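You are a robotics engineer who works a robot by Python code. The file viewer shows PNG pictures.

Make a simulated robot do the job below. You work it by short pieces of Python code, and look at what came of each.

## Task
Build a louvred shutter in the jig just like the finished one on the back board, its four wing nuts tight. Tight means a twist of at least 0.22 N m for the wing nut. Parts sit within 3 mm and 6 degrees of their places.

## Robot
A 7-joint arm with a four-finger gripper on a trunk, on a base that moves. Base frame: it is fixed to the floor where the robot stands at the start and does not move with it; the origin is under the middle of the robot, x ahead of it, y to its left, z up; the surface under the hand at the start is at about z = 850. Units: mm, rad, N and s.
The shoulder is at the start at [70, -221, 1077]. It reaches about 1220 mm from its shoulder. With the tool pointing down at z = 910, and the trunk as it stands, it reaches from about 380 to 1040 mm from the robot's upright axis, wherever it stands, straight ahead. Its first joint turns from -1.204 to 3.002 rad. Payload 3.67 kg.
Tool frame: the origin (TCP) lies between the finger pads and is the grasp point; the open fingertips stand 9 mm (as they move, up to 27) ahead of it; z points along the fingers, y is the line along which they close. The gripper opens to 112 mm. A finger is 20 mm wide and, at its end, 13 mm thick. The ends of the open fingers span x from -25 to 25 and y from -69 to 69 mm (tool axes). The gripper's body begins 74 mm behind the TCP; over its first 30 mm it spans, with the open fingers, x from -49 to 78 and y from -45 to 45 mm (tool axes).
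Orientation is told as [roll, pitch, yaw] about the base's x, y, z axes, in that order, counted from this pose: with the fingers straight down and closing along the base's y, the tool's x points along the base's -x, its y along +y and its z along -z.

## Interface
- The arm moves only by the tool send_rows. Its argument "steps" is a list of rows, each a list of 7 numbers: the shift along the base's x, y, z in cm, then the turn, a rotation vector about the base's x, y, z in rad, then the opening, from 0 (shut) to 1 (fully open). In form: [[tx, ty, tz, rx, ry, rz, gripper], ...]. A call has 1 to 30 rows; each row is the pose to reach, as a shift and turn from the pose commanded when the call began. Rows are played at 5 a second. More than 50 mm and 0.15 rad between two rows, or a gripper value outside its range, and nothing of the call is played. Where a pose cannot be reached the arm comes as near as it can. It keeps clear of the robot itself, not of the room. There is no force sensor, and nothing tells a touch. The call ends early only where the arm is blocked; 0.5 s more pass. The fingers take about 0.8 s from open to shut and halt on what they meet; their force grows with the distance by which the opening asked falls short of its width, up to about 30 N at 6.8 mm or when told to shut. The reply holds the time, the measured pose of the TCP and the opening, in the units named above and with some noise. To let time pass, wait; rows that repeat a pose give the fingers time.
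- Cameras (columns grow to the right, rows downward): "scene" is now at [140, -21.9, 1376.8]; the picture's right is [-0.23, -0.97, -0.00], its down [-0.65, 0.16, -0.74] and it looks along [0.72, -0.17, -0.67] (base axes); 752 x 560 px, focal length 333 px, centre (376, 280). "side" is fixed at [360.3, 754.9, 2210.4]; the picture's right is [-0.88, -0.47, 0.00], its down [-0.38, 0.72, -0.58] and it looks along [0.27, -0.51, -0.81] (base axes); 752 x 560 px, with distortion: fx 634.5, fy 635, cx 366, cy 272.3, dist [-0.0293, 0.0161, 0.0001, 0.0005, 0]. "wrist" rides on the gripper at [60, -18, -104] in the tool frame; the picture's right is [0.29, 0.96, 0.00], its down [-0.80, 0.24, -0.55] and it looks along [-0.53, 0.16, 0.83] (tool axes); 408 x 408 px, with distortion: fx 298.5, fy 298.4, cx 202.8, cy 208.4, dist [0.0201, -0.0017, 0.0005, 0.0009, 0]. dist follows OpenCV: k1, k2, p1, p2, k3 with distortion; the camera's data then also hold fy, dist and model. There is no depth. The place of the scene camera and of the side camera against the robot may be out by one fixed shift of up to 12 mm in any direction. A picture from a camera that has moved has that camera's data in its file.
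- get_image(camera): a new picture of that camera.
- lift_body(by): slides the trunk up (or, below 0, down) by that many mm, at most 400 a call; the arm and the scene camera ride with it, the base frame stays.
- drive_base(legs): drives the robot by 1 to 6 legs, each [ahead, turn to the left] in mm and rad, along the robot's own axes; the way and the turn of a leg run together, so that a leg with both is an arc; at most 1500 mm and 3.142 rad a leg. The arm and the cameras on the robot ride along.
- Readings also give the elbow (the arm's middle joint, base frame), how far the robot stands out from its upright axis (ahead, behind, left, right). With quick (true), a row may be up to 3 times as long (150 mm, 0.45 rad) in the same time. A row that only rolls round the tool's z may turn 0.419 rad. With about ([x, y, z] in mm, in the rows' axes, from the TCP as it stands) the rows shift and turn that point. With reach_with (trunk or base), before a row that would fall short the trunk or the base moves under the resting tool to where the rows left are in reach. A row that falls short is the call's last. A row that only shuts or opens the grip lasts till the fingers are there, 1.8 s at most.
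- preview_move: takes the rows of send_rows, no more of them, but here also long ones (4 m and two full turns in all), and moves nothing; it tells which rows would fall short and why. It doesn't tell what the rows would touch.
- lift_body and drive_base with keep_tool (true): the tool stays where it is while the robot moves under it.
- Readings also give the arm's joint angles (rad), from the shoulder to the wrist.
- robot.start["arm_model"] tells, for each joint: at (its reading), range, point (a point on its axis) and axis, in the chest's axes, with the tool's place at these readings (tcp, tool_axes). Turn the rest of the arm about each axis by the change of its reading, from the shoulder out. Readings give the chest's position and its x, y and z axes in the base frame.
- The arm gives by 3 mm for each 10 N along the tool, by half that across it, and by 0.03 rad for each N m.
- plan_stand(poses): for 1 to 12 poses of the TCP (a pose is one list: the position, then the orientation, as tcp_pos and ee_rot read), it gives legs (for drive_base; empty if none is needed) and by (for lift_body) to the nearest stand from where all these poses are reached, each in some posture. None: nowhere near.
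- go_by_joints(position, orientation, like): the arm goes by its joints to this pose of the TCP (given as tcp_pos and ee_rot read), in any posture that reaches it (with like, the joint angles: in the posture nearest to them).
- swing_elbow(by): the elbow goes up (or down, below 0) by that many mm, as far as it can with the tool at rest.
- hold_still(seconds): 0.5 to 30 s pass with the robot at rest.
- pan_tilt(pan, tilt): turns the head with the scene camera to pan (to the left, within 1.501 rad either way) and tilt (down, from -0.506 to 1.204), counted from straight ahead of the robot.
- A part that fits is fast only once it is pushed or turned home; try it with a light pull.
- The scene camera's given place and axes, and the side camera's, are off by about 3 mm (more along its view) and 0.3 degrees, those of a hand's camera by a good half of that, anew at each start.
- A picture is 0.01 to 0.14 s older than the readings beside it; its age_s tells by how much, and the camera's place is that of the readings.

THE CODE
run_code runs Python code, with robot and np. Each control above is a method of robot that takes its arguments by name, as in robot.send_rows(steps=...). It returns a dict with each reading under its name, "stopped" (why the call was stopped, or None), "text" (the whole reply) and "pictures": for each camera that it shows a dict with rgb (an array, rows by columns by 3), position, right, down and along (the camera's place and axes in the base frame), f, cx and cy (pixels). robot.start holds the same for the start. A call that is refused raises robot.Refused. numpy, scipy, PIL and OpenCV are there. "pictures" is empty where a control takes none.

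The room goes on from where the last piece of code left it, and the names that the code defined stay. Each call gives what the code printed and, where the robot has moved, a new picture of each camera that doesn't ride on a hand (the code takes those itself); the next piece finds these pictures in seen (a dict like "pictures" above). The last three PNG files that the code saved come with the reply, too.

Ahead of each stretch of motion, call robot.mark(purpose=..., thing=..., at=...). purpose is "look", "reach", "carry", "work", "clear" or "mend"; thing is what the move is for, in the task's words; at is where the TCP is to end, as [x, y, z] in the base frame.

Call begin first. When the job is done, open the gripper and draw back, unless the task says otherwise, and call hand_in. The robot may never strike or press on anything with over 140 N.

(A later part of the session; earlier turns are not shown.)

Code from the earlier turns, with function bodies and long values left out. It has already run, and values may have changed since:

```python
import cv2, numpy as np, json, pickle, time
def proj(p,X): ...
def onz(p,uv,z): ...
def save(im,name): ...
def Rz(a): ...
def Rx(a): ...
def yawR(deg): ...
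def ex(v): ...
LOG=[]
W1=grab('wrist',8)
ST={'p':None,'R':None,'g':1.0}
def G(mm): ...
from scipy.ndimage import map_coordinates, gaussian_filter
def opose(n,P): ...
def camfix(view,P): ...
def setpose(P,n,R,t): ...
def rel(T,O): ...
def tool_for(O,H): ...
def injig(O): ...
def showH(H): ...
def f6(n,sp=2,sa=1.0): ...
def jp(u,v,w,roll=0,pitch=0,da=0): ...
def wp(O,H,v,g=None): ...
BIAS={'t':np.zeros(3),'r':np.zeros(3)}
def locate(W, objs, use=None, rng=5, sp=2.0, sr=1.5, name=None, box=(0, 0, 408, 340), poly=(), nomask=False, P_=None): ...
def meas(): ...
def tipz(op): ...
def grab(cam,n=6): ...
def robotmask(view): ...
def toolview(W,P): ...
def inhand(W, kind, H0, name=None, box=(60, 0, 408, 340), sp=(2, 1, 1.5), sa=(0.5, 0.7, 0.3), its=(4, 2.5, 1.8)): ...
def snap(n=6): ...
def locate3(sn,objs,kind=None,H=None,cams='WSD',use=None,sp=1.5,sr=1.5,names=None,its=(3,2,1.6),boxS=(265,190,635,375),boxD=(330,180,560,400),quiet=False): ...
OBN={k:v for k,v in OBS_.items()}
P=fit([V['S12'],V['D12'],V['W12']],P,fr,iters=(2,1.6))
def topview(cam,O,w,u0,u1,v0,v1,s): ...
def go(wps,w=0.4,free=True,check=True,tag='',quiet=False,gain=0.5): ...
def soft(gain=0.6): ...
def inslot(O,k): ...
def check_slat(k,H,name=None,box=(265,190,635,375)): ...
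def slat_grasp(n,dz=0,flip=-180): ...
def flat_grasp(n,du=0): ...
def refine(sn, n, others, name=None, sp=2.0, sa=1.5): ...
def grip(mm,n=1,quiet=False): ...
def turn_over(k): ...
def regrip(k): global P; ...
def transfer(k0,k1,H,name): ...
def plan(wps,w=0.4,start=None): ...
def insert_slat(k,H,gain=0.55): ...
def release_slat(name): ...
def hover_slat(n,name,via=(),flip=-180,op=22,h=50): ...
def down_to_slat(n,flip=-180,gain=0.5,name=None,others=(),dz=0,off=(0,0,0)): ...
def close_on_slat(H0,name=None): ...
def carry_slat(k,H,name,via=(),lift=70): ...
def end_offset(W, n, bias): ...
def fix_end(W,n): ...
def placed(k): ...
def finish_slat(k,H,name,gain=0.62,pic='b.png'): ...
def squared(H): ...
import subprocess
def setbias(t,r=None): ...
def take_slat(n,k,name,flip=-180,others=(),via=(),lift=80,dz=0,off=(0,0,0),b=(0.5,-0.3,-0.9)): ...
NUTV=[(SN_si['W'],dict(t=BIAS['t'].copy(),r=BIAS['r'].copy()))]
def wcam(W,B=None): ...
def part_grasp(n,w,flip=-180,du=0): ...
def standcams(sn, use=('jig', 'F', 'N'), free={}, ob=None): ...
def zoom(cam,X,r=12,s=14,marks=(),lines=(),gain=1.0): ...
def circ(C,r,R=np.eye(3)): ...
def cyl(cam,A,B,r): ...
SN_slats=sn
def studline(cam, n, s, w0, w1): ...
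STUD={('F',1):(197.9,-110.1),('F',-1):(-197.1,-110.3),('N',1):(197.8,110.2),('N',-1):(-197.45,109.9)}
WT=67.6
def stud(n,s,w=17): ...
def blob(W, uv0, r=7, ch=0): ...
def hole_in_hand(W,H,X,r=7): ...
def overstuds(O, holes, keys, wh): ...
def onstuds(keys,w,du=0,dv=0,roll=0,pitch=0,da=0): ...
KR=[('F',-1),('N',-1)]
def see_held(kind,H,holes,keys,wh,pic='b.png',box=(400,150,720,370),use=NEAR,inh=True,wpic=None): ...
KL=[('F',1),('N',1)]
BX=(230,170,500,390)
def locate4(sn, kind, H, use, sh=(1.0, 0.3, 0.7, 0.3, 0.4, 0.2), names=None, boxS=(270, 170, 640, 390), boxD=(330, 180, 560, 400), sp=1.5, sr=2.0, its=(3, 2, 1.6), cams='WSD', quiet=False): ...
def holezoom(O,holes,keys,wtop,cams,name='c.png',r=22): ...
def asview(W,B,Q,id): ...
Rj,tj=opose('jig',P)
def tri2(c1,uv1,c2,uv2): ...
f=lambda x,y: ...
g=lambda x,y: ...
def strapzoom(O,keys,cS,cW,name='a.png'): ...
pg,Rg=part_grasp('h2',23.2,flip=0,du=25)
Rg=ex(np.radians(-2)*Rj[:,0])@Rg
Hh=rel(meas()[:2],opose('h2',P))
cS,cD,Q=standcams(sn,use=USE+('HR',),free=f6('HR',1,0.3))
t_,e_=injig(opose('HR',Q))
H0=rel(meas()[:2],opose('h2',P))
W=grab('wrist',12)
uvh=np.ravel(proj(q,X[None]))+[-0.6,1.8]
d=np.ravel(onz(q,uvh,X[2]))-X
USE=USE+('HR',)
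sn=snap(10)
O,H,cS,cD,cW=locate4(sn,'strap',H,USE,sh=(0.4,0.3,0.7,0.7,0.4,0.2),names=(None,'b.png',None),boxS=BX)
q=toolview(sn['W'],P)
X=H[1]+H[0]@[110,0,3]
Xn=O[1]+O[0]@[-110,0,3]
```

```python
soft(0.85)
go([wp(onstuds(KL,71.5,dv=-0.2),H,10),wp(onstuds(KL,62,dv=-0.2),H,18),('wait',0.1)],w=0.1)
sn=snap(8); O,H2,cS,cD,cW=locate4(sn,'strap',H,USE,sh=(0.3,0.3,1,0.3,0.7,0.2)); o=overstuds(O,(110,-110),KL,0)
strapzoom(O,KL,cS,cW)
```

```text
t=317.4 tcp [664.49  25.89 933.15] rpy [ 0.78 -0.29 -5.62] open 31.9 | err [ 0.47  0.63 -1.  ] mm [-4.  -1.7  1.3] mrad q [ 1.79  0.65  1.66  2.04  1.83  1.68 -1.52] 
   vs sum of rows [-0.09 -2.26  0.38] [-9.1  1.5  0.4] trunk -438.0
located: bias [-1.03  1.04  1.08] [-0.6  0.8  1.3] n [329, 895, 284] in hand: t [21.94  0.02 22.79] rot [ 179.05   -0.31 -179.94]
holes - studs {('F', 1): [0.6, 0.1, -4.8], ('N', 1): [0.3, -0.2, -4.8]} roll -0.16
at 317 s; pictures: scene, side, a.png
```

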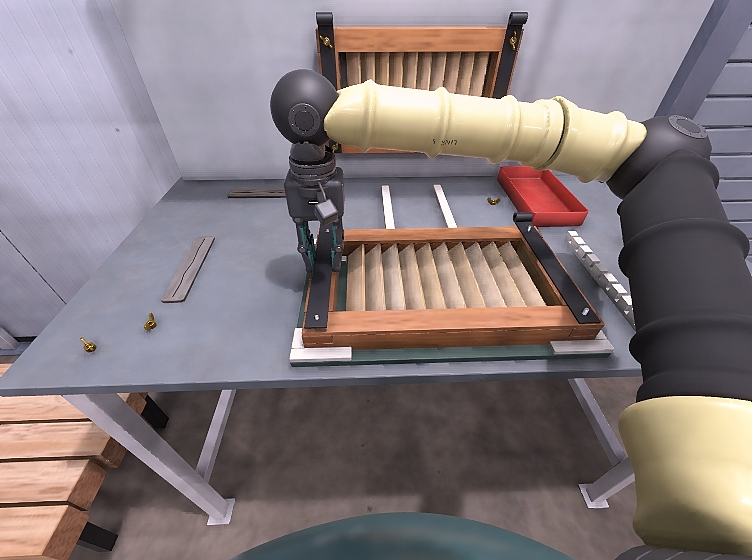

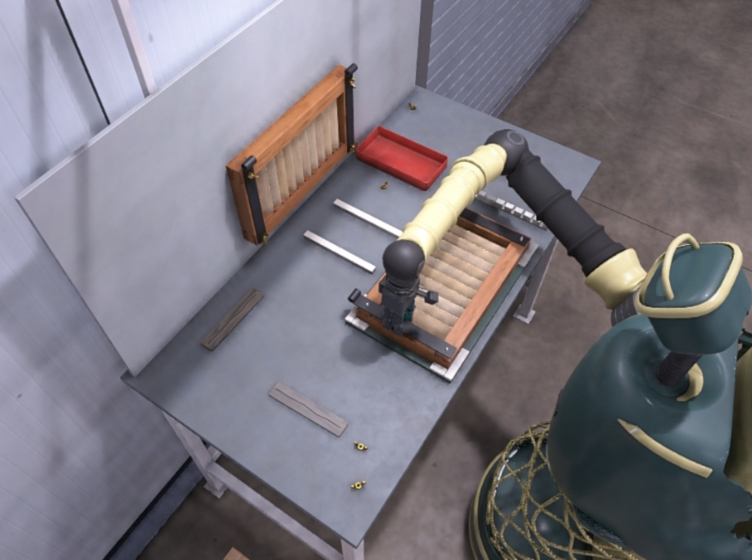

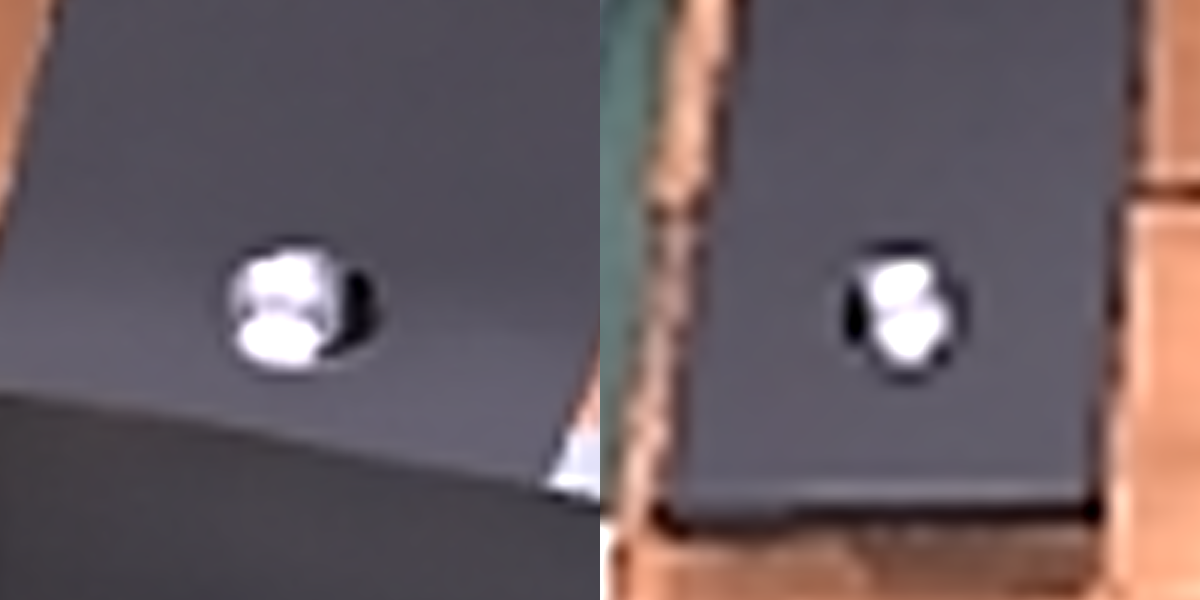

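```python
sn['S']=grab('scene',10); sn['D']=grab('side',10); SN_L=sn
cS,cD,_=standcams(sn,use=USE); tz=P['tz']
cW4=wcam(*NUTV[0]); cW0=camfix(dict(p=W1,k='W'),P)
NU={'n1':np.array([609.,318]),'n2':np.array([573.,395]),'n3':np.array([915.,-395]),'n4':np.array([990.,-740])}
rows=[]
for c_,r_ in((cS,16),(cD,16)):
    rows.append(np.hstack([zoom(c_,[*NU[n],tz+8],r=r_,s=10,gain=1.2,marks=[[*NU[n],tz+8]]) for n in NU]))
rows.append(np.hstack([zoom(cW0,[*NU[n],tz+8],r=20,s=8,gain=1.2,marks=[[*NU[n],tz+8]]) for n in('n1','n2')]+[np.zeros((320,640,3),np.uint8)]))
save(np.vstack(rows),'b.png')
X=np.ravel(onz(cW4,[372,65],tz+8)); print(X,cW4['position']); save(zoom(cW4,X,r=40,s=13,gain=1.2),'a.png')
```

```text
[ 993.36 -752.29  857.41] [ 982.98 -651.95 1047.29]
at 317 s; pictures: b.png, a.png
```

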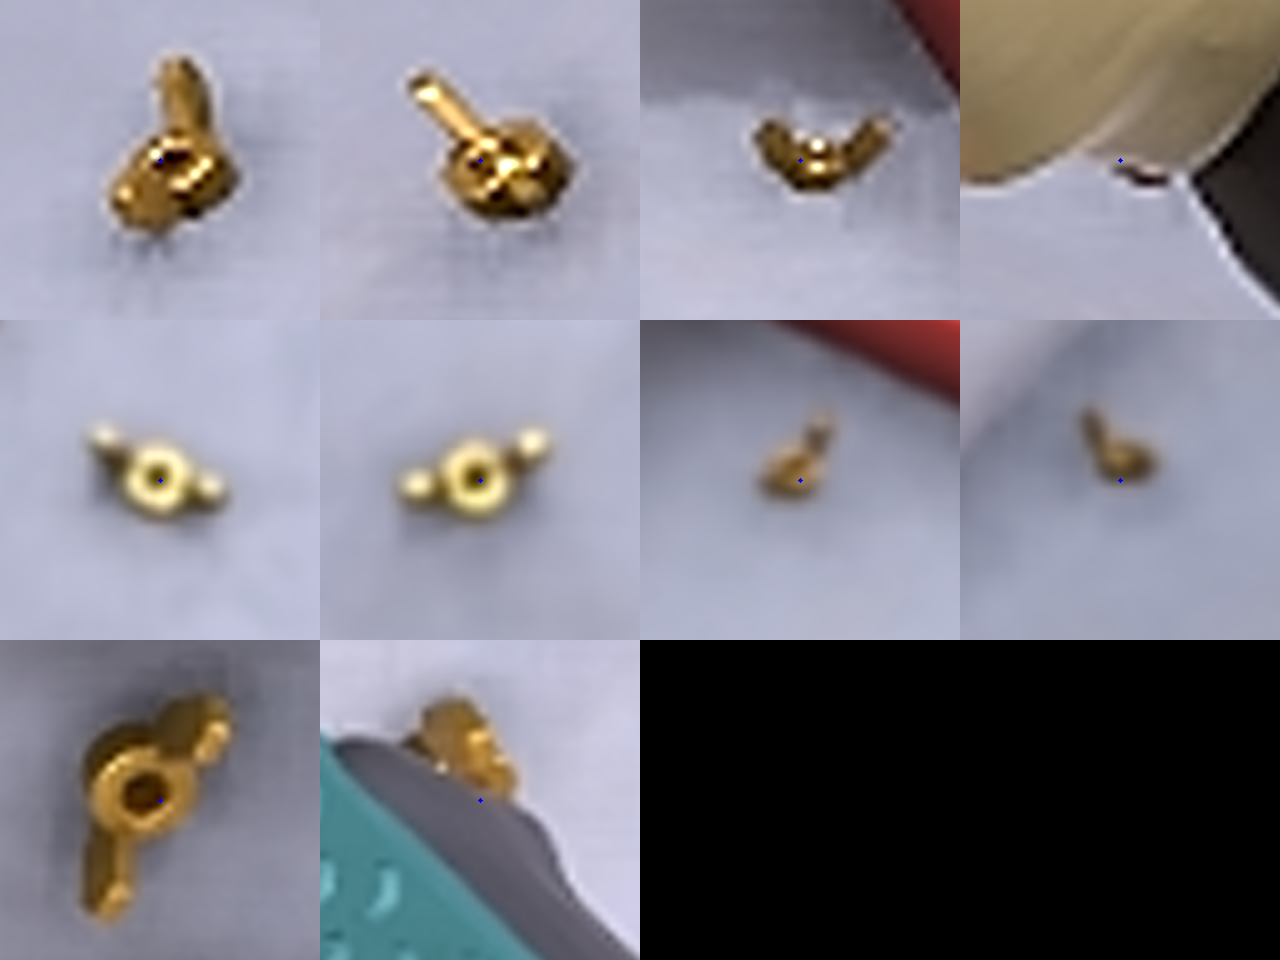

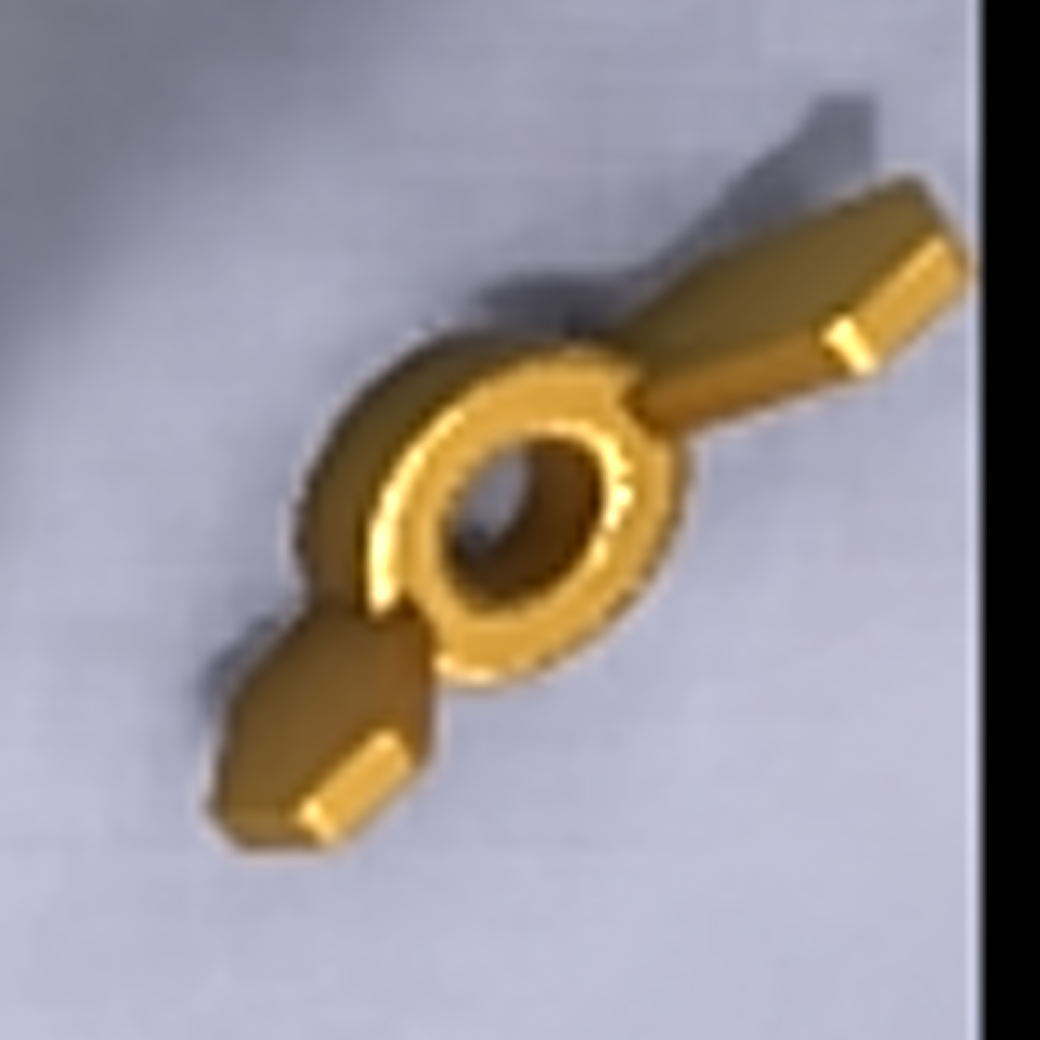

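```python
src='''
NG=dict(r0=8.0,r1=7.2,hh=8.0,t=3.0,ra=5.5,rb=12.5,rc=17.5,zt=20.,rd=19.5,zd=16.,re=15.,ze=7.,zf=2.)
def nutparts(g):
    a=np.linspace(0,2*np.pi,24,endpoint=False); hub=np.vstack([np.c_[g['r0']*np.cos(a),g['r0']*np.sin(a),0*a],np.c_[g['r1']*np.cos(a),g['r1']*np.sin(a),0*a+g['hh']]])
    pr=[(g['ra'],g['hh']),(g['rb'],g['zt']),(g['rc'],g['zt']),(g['rd'],g['zd']),(g['re'],g['ze']),(g['r0']-1,g['zf'])]
    return [hub]+[np.array([[s*r,y*g['t']/2,z] for y in(-1,1) for r,z in pr]) for s in(1,-1)]
def nutlines(C,a,g=None,R=None):
    g=g or NG; R=Rz(np.radians(a)) if R is None else R; ps=[p@R.T+C for p in nutparts(g)]; L=[np.vstack([ps[0][:24],ps[0][:1]]),np.vstack([ps[0][24:],ps[0][24:25]]),circ(np.array(C)+R@[0,0,g['hh']],3.1,R)]
    for p in ps[1:]: L+=[p[:6],p[6:]]+[p[[i,i+6]] for i in(1,2,3)]
    return L
def goldmap(im):
    im=im.astype(np.float32); return np.clip(((im[...,0]-im[...,2])/(im[...,0]+im[...,2]+12)+0.04)/0.46,0,1)
def nutsil(cam,C,a,g,box,blur,S=6,R=None):
    x0,y0,x1,y1=box; m=np.zeros(((y1-y0)*S,(x1-x0)*S),np.uint8); R=Rz(np.radians(a)) if R is None else R
    for p in nutparts(g):
        uv=((proj(cam,p@R.T+C)-[x0,y0]+.5)*S-.5).astype(np.float32); h=cv2.convexHull(uv).reshape(-1,2)
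        cv2.fillConvexPoly(m,np.round(h*16).astype(np.int32),255,cv2.LINE_AA,4)
    return gaussian_filter(cv2.resize(m.astype(np.float32)/255,(x1-x0,y1-y0),interpolation=cv2.INTER_AREA),blur)
def nutview(cam,C,blur=0.6,mask=None,wt=1.0):
    d=(np.array(C)-cam['position'])@cam['along']; r=int(cam['f']*30/d)+3; c=np.round(np.ravel(proj(cam,np.array([C],float)+[0,0,8]))).astype(int); Hh,Ww=cam['rgb'].shape[:2]
    box=(max(0,c[0]-r),max(0,c[1]-r),min(Ww,c[0]+r),min(Hh,c[1]+r)); gm=goldmap(cam['rgb'][box[1]:box[3],box[0]:box[2]])
    w=np.ones_like(gm) if mask is None else 1.0-mask[box[1]:box[3],box[0]:box[2]]
    return dict(cam=cam,box=box,gm=gaussian_filter(gm,0.5),blur=np.hypot(blur,0.5),w=w*wt)
def nutres(v,C,a,g): return ((nutsil(v['cam'],C,a,g,v['box'],v['blur'])-v['gm'])*v['w']).ravel()
def lsq(f,x0,st,n=12):
    x=np.array(x0,float); st=np.array(st,float); lam=0.01; r=f(x)
    for it in range(n):
        J=np.stack([(f(x+st*e)-f(x-st*e))/2 for e in np.eye(len(x))],1); A=J.T@J
        for k in range(6):
            d=-np.linalg.solve(A+lam*np.diag(np.diag(A)+1e-6),J.T@r); r2=f(x+d*st)
            if r2@r2<r@r: x=x+d*st; r=r2; lam/=3; break
            lam*=6
        else: break
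    return x,r@r
def fitnut(views,C,a=None,sz=None,g=None):
    g=g or NG; C=np.array(C,float)
    f=lambda x:np.concatenate([nutres(v,np.array([x[0],x[1],C[2]+(x[3] if sz else 0)]),x[2],g) for v in views]+([[0.3*x[3]/sz]] if sz else []))
    if a is None: a=min(np.arange(0,180,10.),key=lambda a:(f([C[0],C[1],a,0])**2).sum())
    x,c=lsq(f,[C[0],C[1],a]+([0] if sz else []),[.3,.3,2]+([.3] if sz else []))
    return np.array([x[0],x[1],C[2]+(x[3] if sz else 0)]),x[2],c
'''
open('lib28.py','w').write(src); exec(src)
cS0=camfix(dict(p=SN_slats['S'],k='T'),P)
C4=np.array([993.4,-752.3,tz]); C1=np.array([610.,317,tz])
v4=nutview(cW4,C4); v1=nutview(cW0,C1)
C4,a4,c=fitnut([v4],C4); C1,a1,c1_=fitnut([v1],C1); print(C4,a4,c,C1,a1,c1_)
v3=nutview(cS,[915,-398,tz],0.5); C3,a3,_=fitnut([v3],[915,-398,tz])
keys=list(NG); g0=np.array([NG[k] for k in keys])
def f(x):
    g=dict(zip(keys,x[9:])); return np.concatenate([nutres(v4,np.r_[x[0:2],tz],x[2],g),nutres(v1,np.r_[x[3:5],tz],x[5],g),nutres(v3,np.r_[x[6:8],tz],x[8],g),(x[9:]-g0)*0.15])
x,c=lsq(f,np.r_[C4[:2],a4,C1[:2],a1,C3[:2],a3,g0],[.3,.3,2]*3+[.25]*len(keys),20); g=dict(zip(keys,x[9:])); print(c,np.round(x[:9],1),{k:round(v,1) for k,v in g.items()})
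save(np.hstack([zoom(cW4,np.r_[x[0:2],tz+8],r=40,s=10,gain=1.2,lines=nutlines(np.r_[x[0:2],tz],x[2],g)),cv2.resize(zoom(cW0,np.r_[x[3:5],tz+8],r=20,s=14,gain=1.2,lines=nutlines(np.r_[x[3:5],tz],x[5],g)),(800,800))]),'a.png')
```

```text
[ 994.78 -753.26  849.41] 154.9316662400961 190.81358 [609.74 315.91 849.41] 7.384608283638954 48.815556
44.38220731360815 [ 993.5 -752.3  160.4  608.8  315.6    2.8  916.5 -400.6   84.7] {'r0': np.float64(5.8), 'r1': np.float64(7.0), 'hh': np.float64(7.8), 't': np.float64(2.5), 'ra': np.float64(4.5), 'rb': np.float64(10.1), 'rc': np.float64(14.6), 'zt': np.float64(17.3), 'rd': np.float64(16.2), 'zd': np.float64(11.7), 're': np.float64(12.0), 'ze': np.float64(4.9), 'zf': np.float64(1.0)}
at 317 s; pictures: a.png
```

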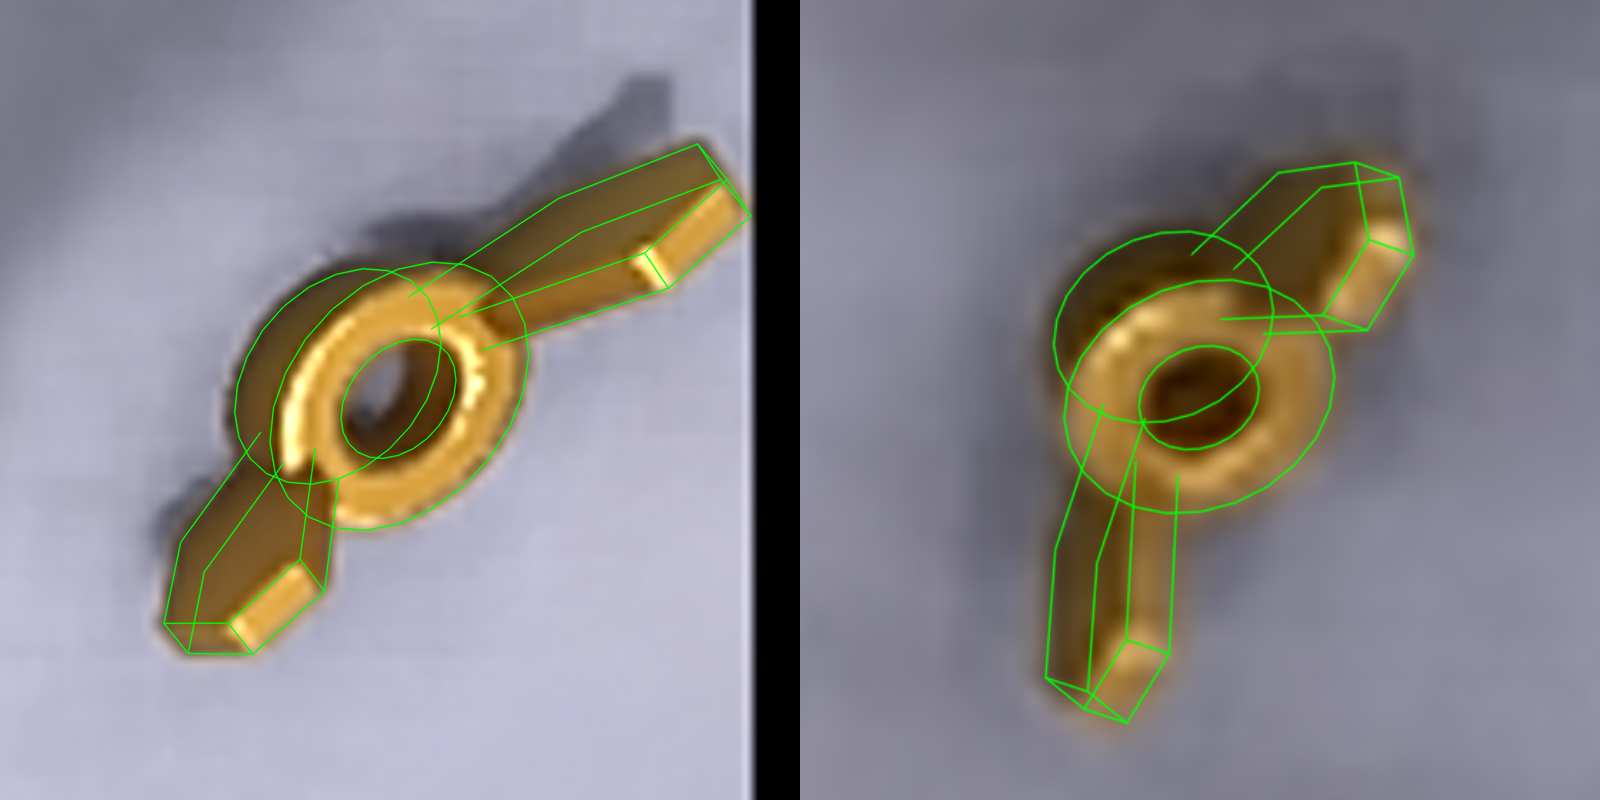

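```python
keys2=[k for k in keys if k!='r0']; g0=np.array([g[k] for k in keys2])
def f(x):
    gg=dict(zip(keys2,x[9:])); gg['r0']=gg['r1']; return np.concatenate([nutres(v4,np.r_[x[0:2],tz],x[2],gg),nutres(v1,np.r_[x[3:5],tz],x[5],gg),nutres(v3,np.r_[x[6:8],tz],x[8],gg),(x[9:]-g0)*0.15])
x,c=lsq(f,np.r_[x[:9],g0],[.3,.3,2]*3+[.25]*len(keys2),20); NG.update(zip(keys2,x[9:])); NG['r0']=NG['r1']; print(c,{k:round(float(v),1) for k,v in NG.items()})
NUT={'n4':(np.r_[x[0:2],tz],x[2])}
for n,C in(('n1',[609,315.6]),('n2',[573,393]),('n3',[916.5,-400.6])):
    C=np.r_[C,tz]; vv=[nutview(cS,C,0.5),nutview(cD,C,1.0,wt=0.7)]; C,a,c=fitnut(vv,C); NUT[n]=(C,a); print(n,np.round(C,1),round(a,1),round(c,1))
NUT['n1']=(NUT['n1'][0],2.8 if abs((NUT['n1'][1]-2.8+90)%180-90)<6 else NUT['n1'][1])
soft(0.7)
go([wp(onstuds(KL,57.5),H,14)],w=0.1)
robot.mark(purpose='clear',thing='left hinge strap',at=(ST['p']+[0,0,35]).tolist())
grip(41,quiet=True)
setpose(P,'HL',*onstuds(KL,54.2,du=0.3)); OBN['HL']='strap'; USE=USE+('HL',)
setbias((0.0,0.3,0.0)); GZ=8.4+27
C,a=NUT['n1']; pg=C+[0,0,GZ]; Rg=yawR(a)
robot.mark(purpose='reach',thing='wing nut 1',at=pg.tolist())
go([(ST['p']+[0,0,20],None,None,80),(ST['p']+[-3,25,36],None,None,140),(pg+[3,-25,62],Rg,G(25),200),(pg+[0,0,28],Rg,None,80),('wait',0.1)])
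def see_nut(n,name='a.png',sz=None):
    W=grab('wrist',8); c=wcam(W); C,a=NUT[n]; m=robotmask(dict(p=W,k='W'))
    C2,a2,cost=fitnut([nutview(c,C,0.6,m)],C,a,sz=sz); C2,a2,cost=fitnut([nutview(c,C2,0.6,m)],np.r_[C2[:2],C[2]],a2,sz=sz)
    p,R,_=meas(); t=R.T@(C2-p); ya=np.degrees(np.arctan2(-R[1,0],-R[0,0]))
    print(n,'at',np.round(C2,1),round(a2,1),'moved',np.round(C2-C,1),'| in tool',np.round(t,2),'wings - hand %.1f'%((a2-ya+90)%180-90),'cost %.1f'%cost)
    if name: save(zoom(c,C2+[0,0,8],r=60,s=7,gain=1.2,lines=nutlines(C2,a2)),name)
    return C2,a2,t
C2,a2,t=see_nut('n1'); see_nut('n1',None,sz=3);
```

```text
44.22455336853891 {'r0': 6.5, 'r1': 6.5, 'hh': 7.2, 't': 2.5, 'ra': 5.0, 'rb': 10.2, 'rc': 14.8, 'zt': 15.8, 'rd': 16.3, 'zd': 10.0, 're': 11.9, 'ze': 3.1, 'zf': -0.5}
n1 [609.5 316.7 849.4] 3.3 5.2
n2 [574.  393.9 849.4] 47.4 4.1
n3 [ 918.6 -401.8  849.4] 87.5 27.5
t=318.2 tcp [663.09  25.81 934.54] rpy [ 1.28 -0.17 -5.67] open 31.9 | err [-0.73  0.53  4.9 ] mm [ 4.8 -0.5  0.4] mrad q [ 1.79  0.65  1.67  2.05  1.83  1.67 -1.52] 
   vs sum of rows [-0.74 -1.91  4.98] [-3.1  1.7  0.5] trunk -438.0
t=322.6 tcp [609.6  316.99 913.91] rpy [0.14 0.13 2.57] open 24.6 | err [0.06 0.25 1.11] mm [ 2.4  2.3 -4.1] mrad q [ 1.79  0.08  1.63  1.71  1.8   1.61 -1.44] 
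   vs sum of rows [ 0.05 -2.19  1.19] [-6.5  4.  -2.7] trunk -438.0
n1 at [609.8 317.7 849.4] 2.7 moved [0.3 1.  0. ] | in tool [-0.4   0.56 64.51] wings - hand 0.2 cost 16.9
n1 at [609.1 317.4 851.5] 2.8 moved [-0.5  0.7  2. ] | in tool [ 0.36  0.31 62.46] wings - hand 0.3 cost 16.3
at 323 s; pictures: scene, side, a.png
```

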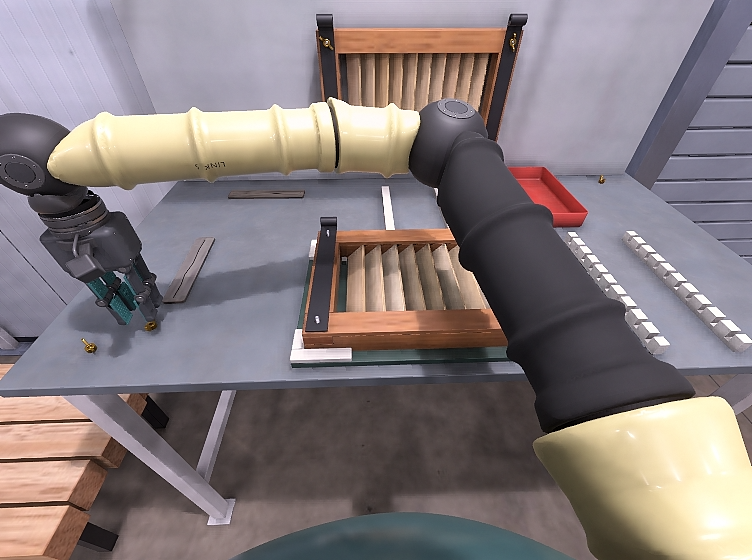

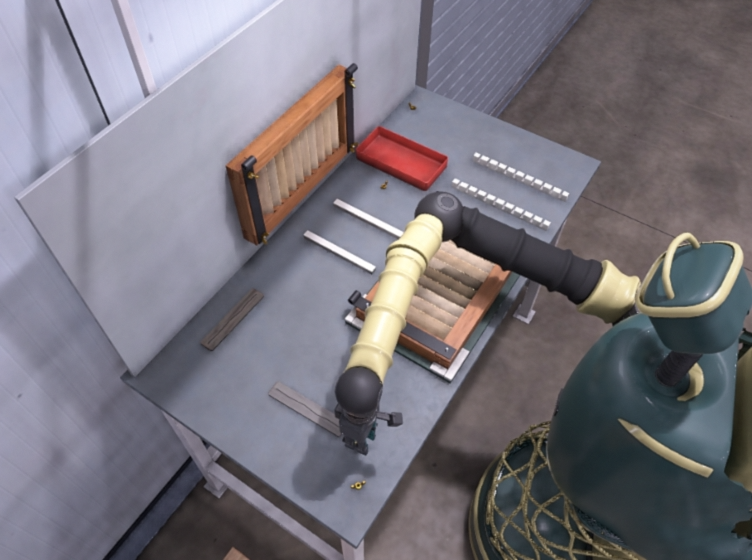

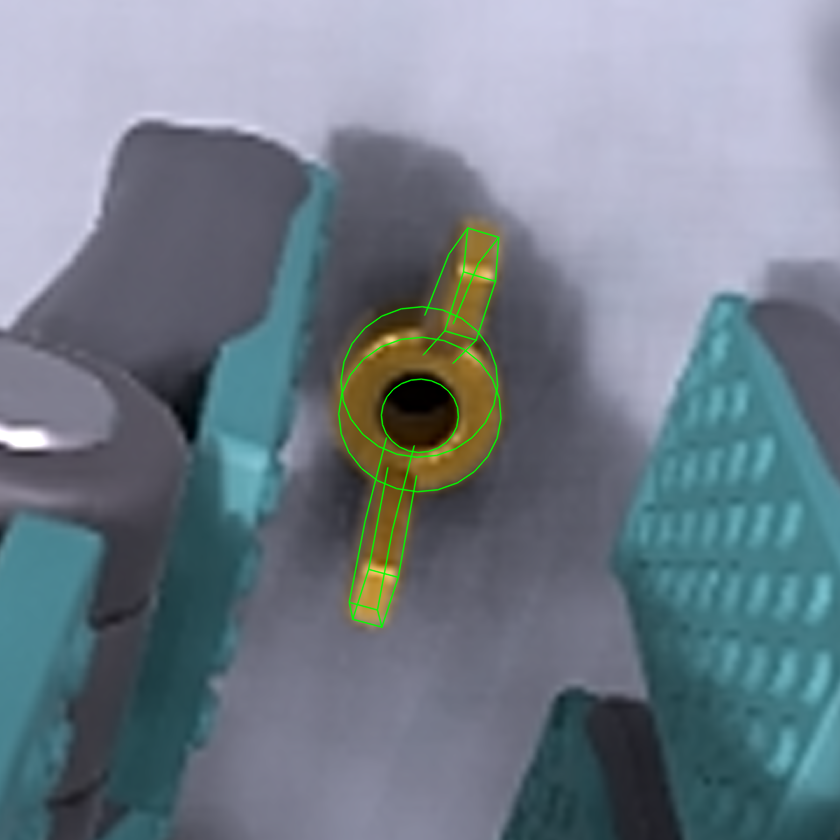

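```python
sn=snap(); cS,cD,Q=standcams(sn,use=USE,free=f6('HL',1.5,0.5)); print('left strap',injig(opose('HL',Q)))
t_,e_=injig(opose('HL',Q)); assert t_[2]<55.5 and abs(e_[1])<0.6
setpose(P,'HL',*jp(t_[0],t_[1],54.2,da=e_[2]))
NUTV.append((sn['W'],dict(t=BIAS['t'].copy(),r=BIAS['r'].copy())))
NUT['n1']=(np.r_[609.5,317.5,tz],2.7); C,a=NUT['n1']; pg=C+[0,0,GZ+0.3]; Rg=yawR(a)
soft(0.75)
go([(pg+[0,0,12],Rg,None,45),(pg,Rg,None,30),('wait',0.1)],w=0.3)
C2,a2,t=see_nut('n1'); see_nut('n1',None,sz=3);
sn=snap(); cS,cD,Q=standcams(sn,use=USE); p,R,_=meas()
def fingerlines(p,R,op):
    L=[]; z=tipz(op)
    for s in(-1,1):
        for x0,x1 in((5,25),(-25,-5)): L.append(np.array([[x0,s*op/2,z],[x1,s*op/2,z],[x1,s*(op/2+13),z],[x0,s*(op/2+13),z],[x0,s*op/2,z]])@R.T+p)
    return L
save(np.hstack([zoom(c_,C2+[0,0,10],r=r_,s=int(330/r_),gain=1.3,lines=nutlines(C2,a2)+fingerlines(p,R,24.6)) for c_,r_ in((cS,30),(cD,22))]),'b.png')
```

```text
left strap (array([198.84,   0.05,  53.35]), array([ -0.16,  -0.05, -89.94]))
t=324.0 tcp [607.18 317.88 885.75] rpy [0.11 0.18 2.63] open 24.6 | err [-2.32  0.38  0.64] mm [ 1.7  3.3 -1.3] mrad q [ 1.77  0.08  1.6   1.72  1.77  1.58 -1.44] 
   vs sum of rows [-2.29 -1.88  1.55] [-5.4  6.7 -3. ] trunk -438.0
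n1 at [608.3 317.9 849.4] 2.6 moved [-1.2  0.4  0. ] | in tool [-1.22 -0.11 36.33] wings - hand 0.0 cost 27.2
n1 at [606.8 317.3 852.8] 2.9 moved [-2.7 -0.2  3.4] | in tool [ 0.33 -0.62 32.98] wings - hand 0.3 cost 23.1
at 324 s; pictures: scene, side, a.png, b.png
```

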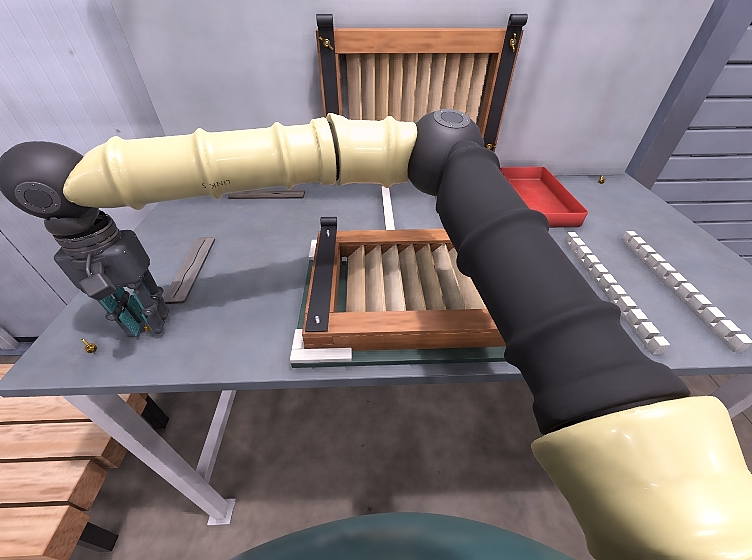

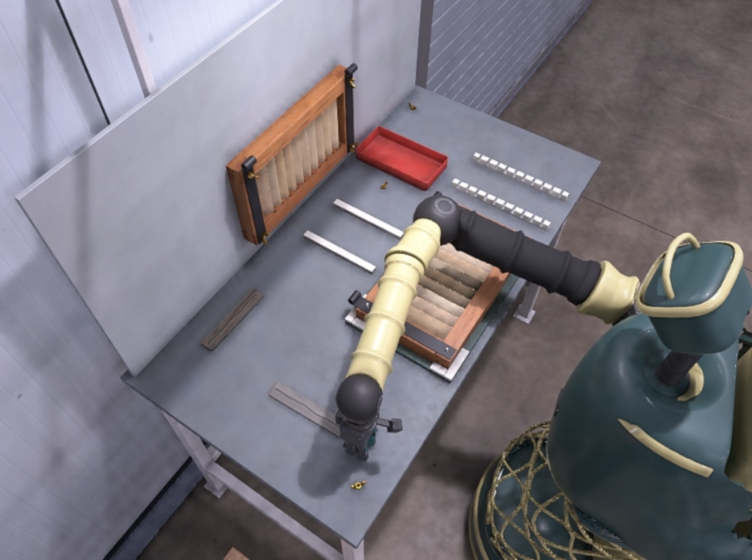

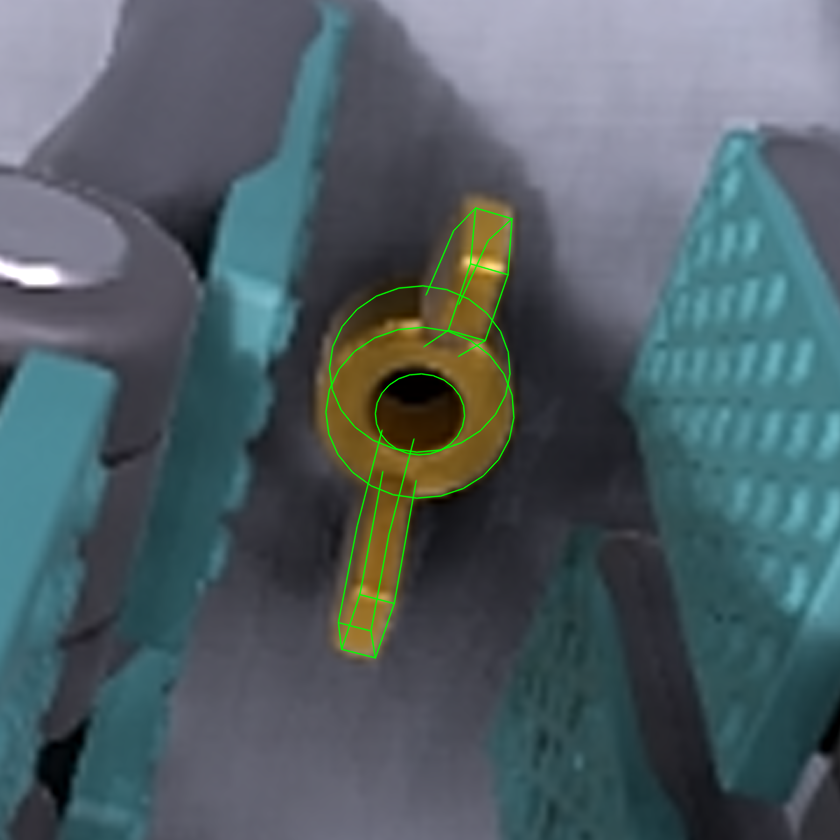

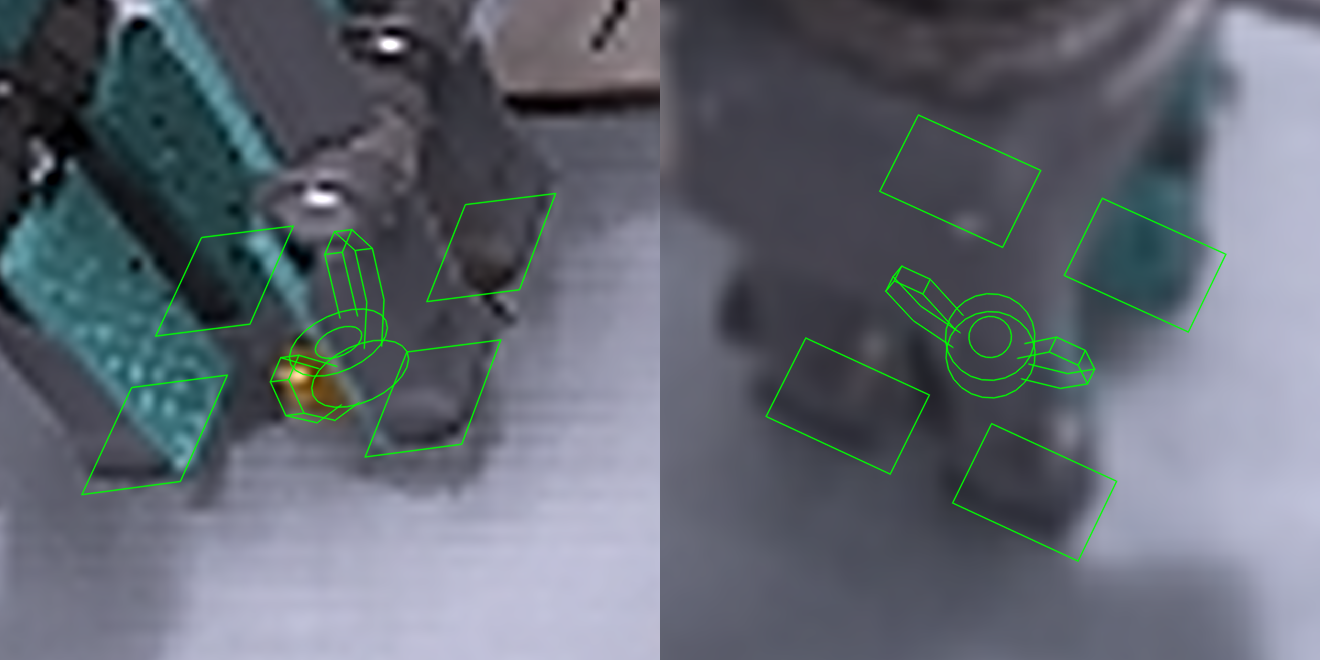

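```python
NUTV.append((sn['W'],dict(t=BIAS['t'].copy(),r=BIAS['r'].copy())))
r=grip(0); W=grab('wrist',8); q=toolview(W,P)
HN=(np.diag([1.,-1,-1]),np.array([-0.9,0,36.2]))
save(zoom(q,HN[1]+[0,0,-8],r=60,s=7,gain=1.5,lines=nutlines(HN[1],0,R=HN[0])),'a.png')
print(r['text'])
am=robot.start['arm_model']; print(am if not isinstance(am,dict) else {k:(v if k!='joints' else [j['range'] for j in v]) for k,v in am.items()})
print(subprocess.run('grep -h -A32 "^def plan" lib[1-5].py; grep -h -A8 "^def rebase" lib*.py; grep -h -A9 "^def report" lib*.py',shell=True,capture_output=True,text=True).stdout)
```

```text
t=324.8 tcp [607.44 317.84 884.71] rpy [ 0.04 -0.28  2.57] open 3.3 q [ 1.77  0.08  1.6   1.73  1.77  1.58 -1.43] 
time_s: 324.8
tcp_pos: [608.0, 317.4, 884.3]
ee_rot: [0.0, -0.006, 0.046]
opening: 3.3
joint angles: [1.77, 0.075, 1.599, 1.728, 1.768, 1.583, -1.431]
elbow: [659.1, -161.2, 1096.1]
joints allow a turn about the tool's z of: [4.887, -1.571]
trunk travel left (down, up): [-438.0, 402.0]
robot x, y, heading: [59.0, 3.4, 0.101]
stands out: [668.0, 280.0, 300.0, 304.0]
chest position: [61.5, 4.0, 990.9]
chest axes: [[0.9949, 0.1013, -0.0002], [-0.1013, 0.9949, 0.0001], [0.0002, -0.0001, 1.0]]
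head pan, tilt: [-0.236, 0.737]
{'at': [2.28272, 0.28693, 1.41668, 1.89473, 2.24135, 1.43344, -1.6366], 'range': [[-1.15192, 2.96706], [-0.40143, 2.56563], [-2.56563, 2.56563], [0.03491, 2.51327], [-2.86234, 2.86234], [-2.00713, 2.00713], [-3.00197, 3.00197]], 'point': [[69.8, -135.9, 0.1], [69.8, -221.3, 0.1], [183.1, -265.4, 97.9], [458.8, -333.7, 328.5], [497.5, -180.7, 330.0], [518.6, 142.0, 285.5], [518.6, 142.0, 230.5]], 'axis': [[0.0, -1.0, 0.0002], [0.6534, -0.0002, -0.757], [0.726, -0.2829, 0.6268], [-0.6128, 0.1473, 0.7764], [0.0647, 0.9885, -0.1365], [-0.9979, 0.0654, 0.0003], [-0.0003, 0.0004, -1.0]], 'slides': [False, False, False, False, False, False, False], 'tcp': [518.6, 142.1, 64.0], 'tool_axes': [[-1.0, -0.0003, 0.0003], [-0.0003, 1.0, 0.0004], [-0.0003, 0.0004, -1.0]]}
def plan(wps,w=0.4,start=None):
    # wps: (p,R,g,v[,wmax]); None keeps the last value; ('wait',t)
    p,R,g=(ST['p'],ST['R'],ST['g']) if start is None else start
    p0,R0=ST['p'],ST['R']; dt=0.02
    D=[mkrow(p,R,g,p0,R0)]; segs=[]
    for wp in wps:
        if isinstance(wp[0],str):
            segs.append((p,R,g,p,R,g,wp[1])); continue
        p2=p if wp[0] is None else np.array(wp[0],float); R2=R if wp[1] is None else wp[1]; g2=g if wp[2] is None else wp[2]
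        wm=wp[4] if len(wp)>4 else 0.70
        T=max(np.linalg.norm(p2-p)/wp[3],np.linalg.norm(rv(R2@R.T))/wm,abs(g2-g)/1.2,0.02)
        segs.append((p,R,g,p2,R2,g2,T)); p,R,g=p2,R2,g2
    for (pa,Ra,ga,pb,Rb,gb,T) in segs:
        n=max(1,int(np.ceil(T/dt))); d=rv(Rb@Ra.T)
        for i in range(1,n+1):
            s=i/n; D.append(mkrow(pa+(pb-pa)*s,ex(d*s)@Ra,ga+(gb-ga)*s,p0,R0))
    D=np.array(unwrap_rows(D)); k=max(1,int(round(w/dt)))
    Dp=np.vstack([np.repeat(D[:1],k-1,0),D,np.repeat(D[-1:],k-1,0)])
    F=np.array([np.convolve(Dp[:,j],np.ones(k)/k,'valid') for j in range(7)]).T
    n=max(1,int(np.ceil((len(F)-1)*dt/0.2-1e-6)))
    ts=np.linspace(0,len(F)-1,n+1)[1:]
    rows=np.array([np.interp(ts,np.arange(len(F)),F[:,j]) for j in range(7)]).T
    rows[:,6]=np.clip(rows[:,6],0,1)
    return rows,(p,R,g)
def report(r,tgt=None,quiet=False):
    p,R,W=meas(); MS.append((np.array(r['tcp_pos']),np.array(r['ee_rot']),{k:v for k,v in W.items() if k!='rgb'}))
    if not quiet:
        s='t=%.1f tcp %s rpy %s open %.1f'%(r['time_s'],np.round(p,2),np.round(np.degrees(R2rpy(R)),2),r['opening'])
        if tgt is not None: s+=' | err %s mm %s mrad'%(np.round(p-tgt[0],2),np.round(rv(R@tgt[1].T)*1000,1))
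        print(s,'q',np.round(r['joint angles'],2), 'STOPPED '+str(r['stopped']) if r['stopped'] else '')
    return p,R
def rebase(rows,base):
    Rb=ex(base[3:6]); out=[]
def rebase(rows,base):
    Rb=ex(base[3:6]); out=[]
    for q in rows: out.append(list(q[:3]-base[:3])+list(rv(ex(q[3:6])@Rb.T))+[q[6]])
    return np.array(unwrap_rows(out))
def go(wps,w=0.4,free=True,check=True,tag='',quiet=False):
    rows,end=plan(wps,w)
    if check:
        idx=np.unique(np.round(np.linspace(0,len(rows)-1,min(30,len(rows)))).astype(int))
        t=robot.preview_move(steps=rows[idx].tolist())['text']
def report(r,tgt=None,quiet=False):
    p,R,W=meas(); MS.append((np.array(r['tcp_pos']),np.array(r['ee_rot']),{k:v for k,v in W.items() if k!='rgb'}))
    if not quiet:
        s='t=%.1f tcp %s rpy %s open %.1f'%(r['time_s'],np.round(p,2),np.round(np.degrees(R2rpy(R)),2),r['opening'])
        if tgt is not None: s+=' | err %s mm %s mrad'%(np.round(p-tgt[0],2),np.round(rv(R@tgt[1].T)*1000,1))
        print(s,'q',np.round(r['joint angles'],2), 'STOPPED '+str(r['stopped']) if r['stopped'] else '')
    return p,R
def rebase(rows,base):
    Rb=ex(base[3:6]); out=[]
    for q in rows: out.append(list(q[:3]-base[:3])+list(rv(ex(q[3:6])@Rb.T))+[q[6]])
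at 325 s; pictures: scene, side, a.png
```

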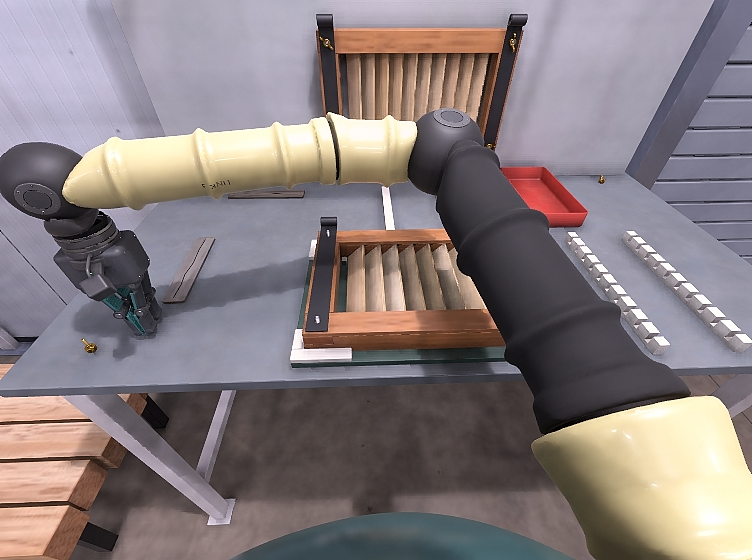

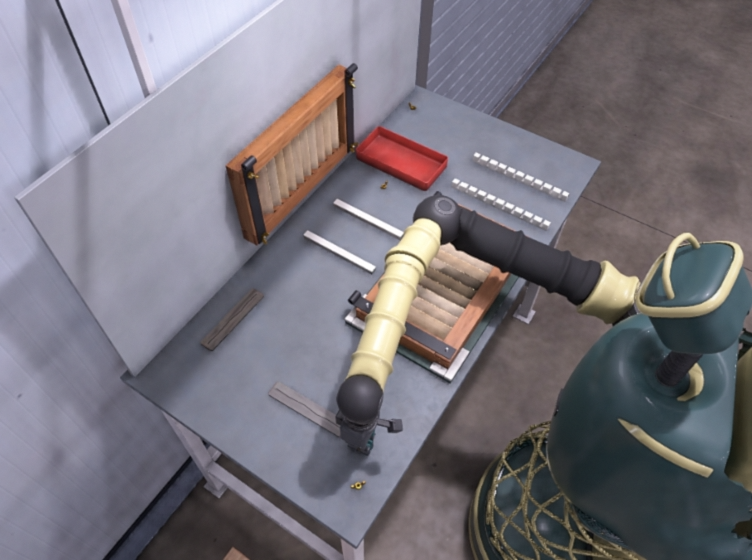

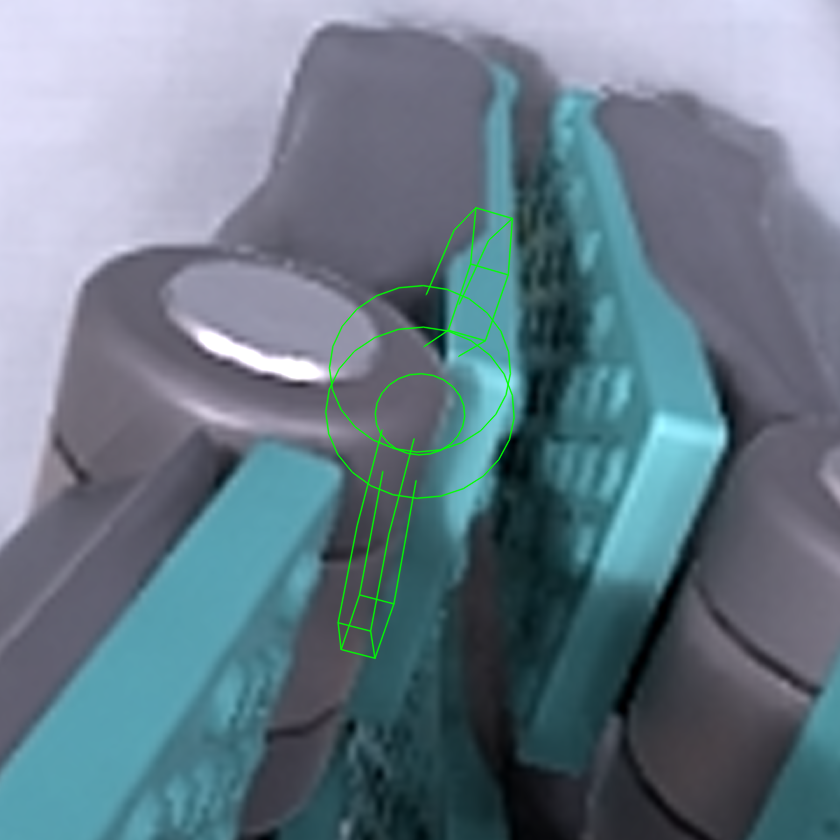

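```python
src='''
def nutpose(k,w,yaw,HN,du=0,dv=0):
    # tool pose that puts the held nut's underside at height w over stud k
    R=yawR(yaw); C=jp(STUD[k][0]+du,STUD[k][1]+dv,w)[1]; return C-R@HN[1],R
def yaw_of(R): return float(np.degrees(np.arctan2(-R[1,0],-R[0,0])))
def see_hand(k,HN,names=None,box=None):
    sn=snap(8); Q=locate3(sn,OBN,use=USE,names=names,quiet=True,boxS=box or BX); p,R,_=meas(); Rj,tj=opose('jig',P); t=Rj.T@(p+R@HN[1]-tj)
    o=np.array([t[0]-STUD[k][0],t[1]-STUD[k][1],t[2]]); tl=Rj.T@R[:,2]
    print('bias',np.round(BIAS['t'],2),'sd',np.round([Q['_sd']['tmp_%d'%i] for i in range(3)],2),'| nut - stud u,v',np.round(o[:2],2),'underside w %.2f'%o[2],'lean',np.round(np.degrees(tl[:2]),2),'yaw %.1f'%yaw_of(R),'open',LOG[-1][1]['opening'])
    return sn,o
'''
open('lib29.py','w').write(src); exec(src)
k=('N',1); ST['p']=ST['p']+0.6*(meas()[0]-ST['p']); setbias((0.5,0.6,0.0)); Y0=82.
pf,Rf=nutpose(k,WT+4,Y0,HN)
robot.mark(purpose='carry',thing='wing nut 1',at=nutpose(k,WT-1,Y0,HN)[0].tolist())
go([(ST['p']+[0,0,25],None,None,70),(ST['p']+[-10,-40,85],yawR(20),None,150),(pf+[2,15,22],Rf,None,170),(pf+[0,0,10],Rf,None,50),(pf,Rf,None,30),('wait',0.2)],w=0.45)
sn,o=see_hand(k,HN,names=('a.png',None,None))
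cS,cD,_=standcams(sn,use=USE); p,R,_=meas(); Cn=p+R@HN[1]
save(np.vstack([np.hstack([zoom(c_,Cn,r=r_,s=int(330/r_),gain=1.4,lines=L_) for c_,r_ in((cS,22),(cD,22))]) for L_ in([],nutlines(Cn,yaw_of(R))+cyl(cS,stud(*k,46),stud(*k,56.3),3))]),'b.png')
print(LOG[-1][1]["joints allow a turn about the tool's z of"])
```

```text
t=328.7 tcp [532.69  37.16 957.83] rpy [ 0.06 -0.2  81.63] open 3.3 | err [ 0.46 -0.89  0.62] mm [ 3.6  0.5 -6.5] mrad q [ 1.75  0.6   1.84  2.27  1.93  1.75 -2.74] 
   vs sum of rows [-0.75 -2.94  1.3 ] [-1.1 -5.8 -8.2] trunk -438.0
bias [1.7  0.38 1.14] sd [0.26 0.23 0.24] | nut - stud u,v [-0.79 -1.71] underside w 73.37 lean [0.24 0.1 ] yaw 81.8 open 3.3
[6.283, -0.349]
at 329 s; pictures: scene, side, a.png, b.png
```

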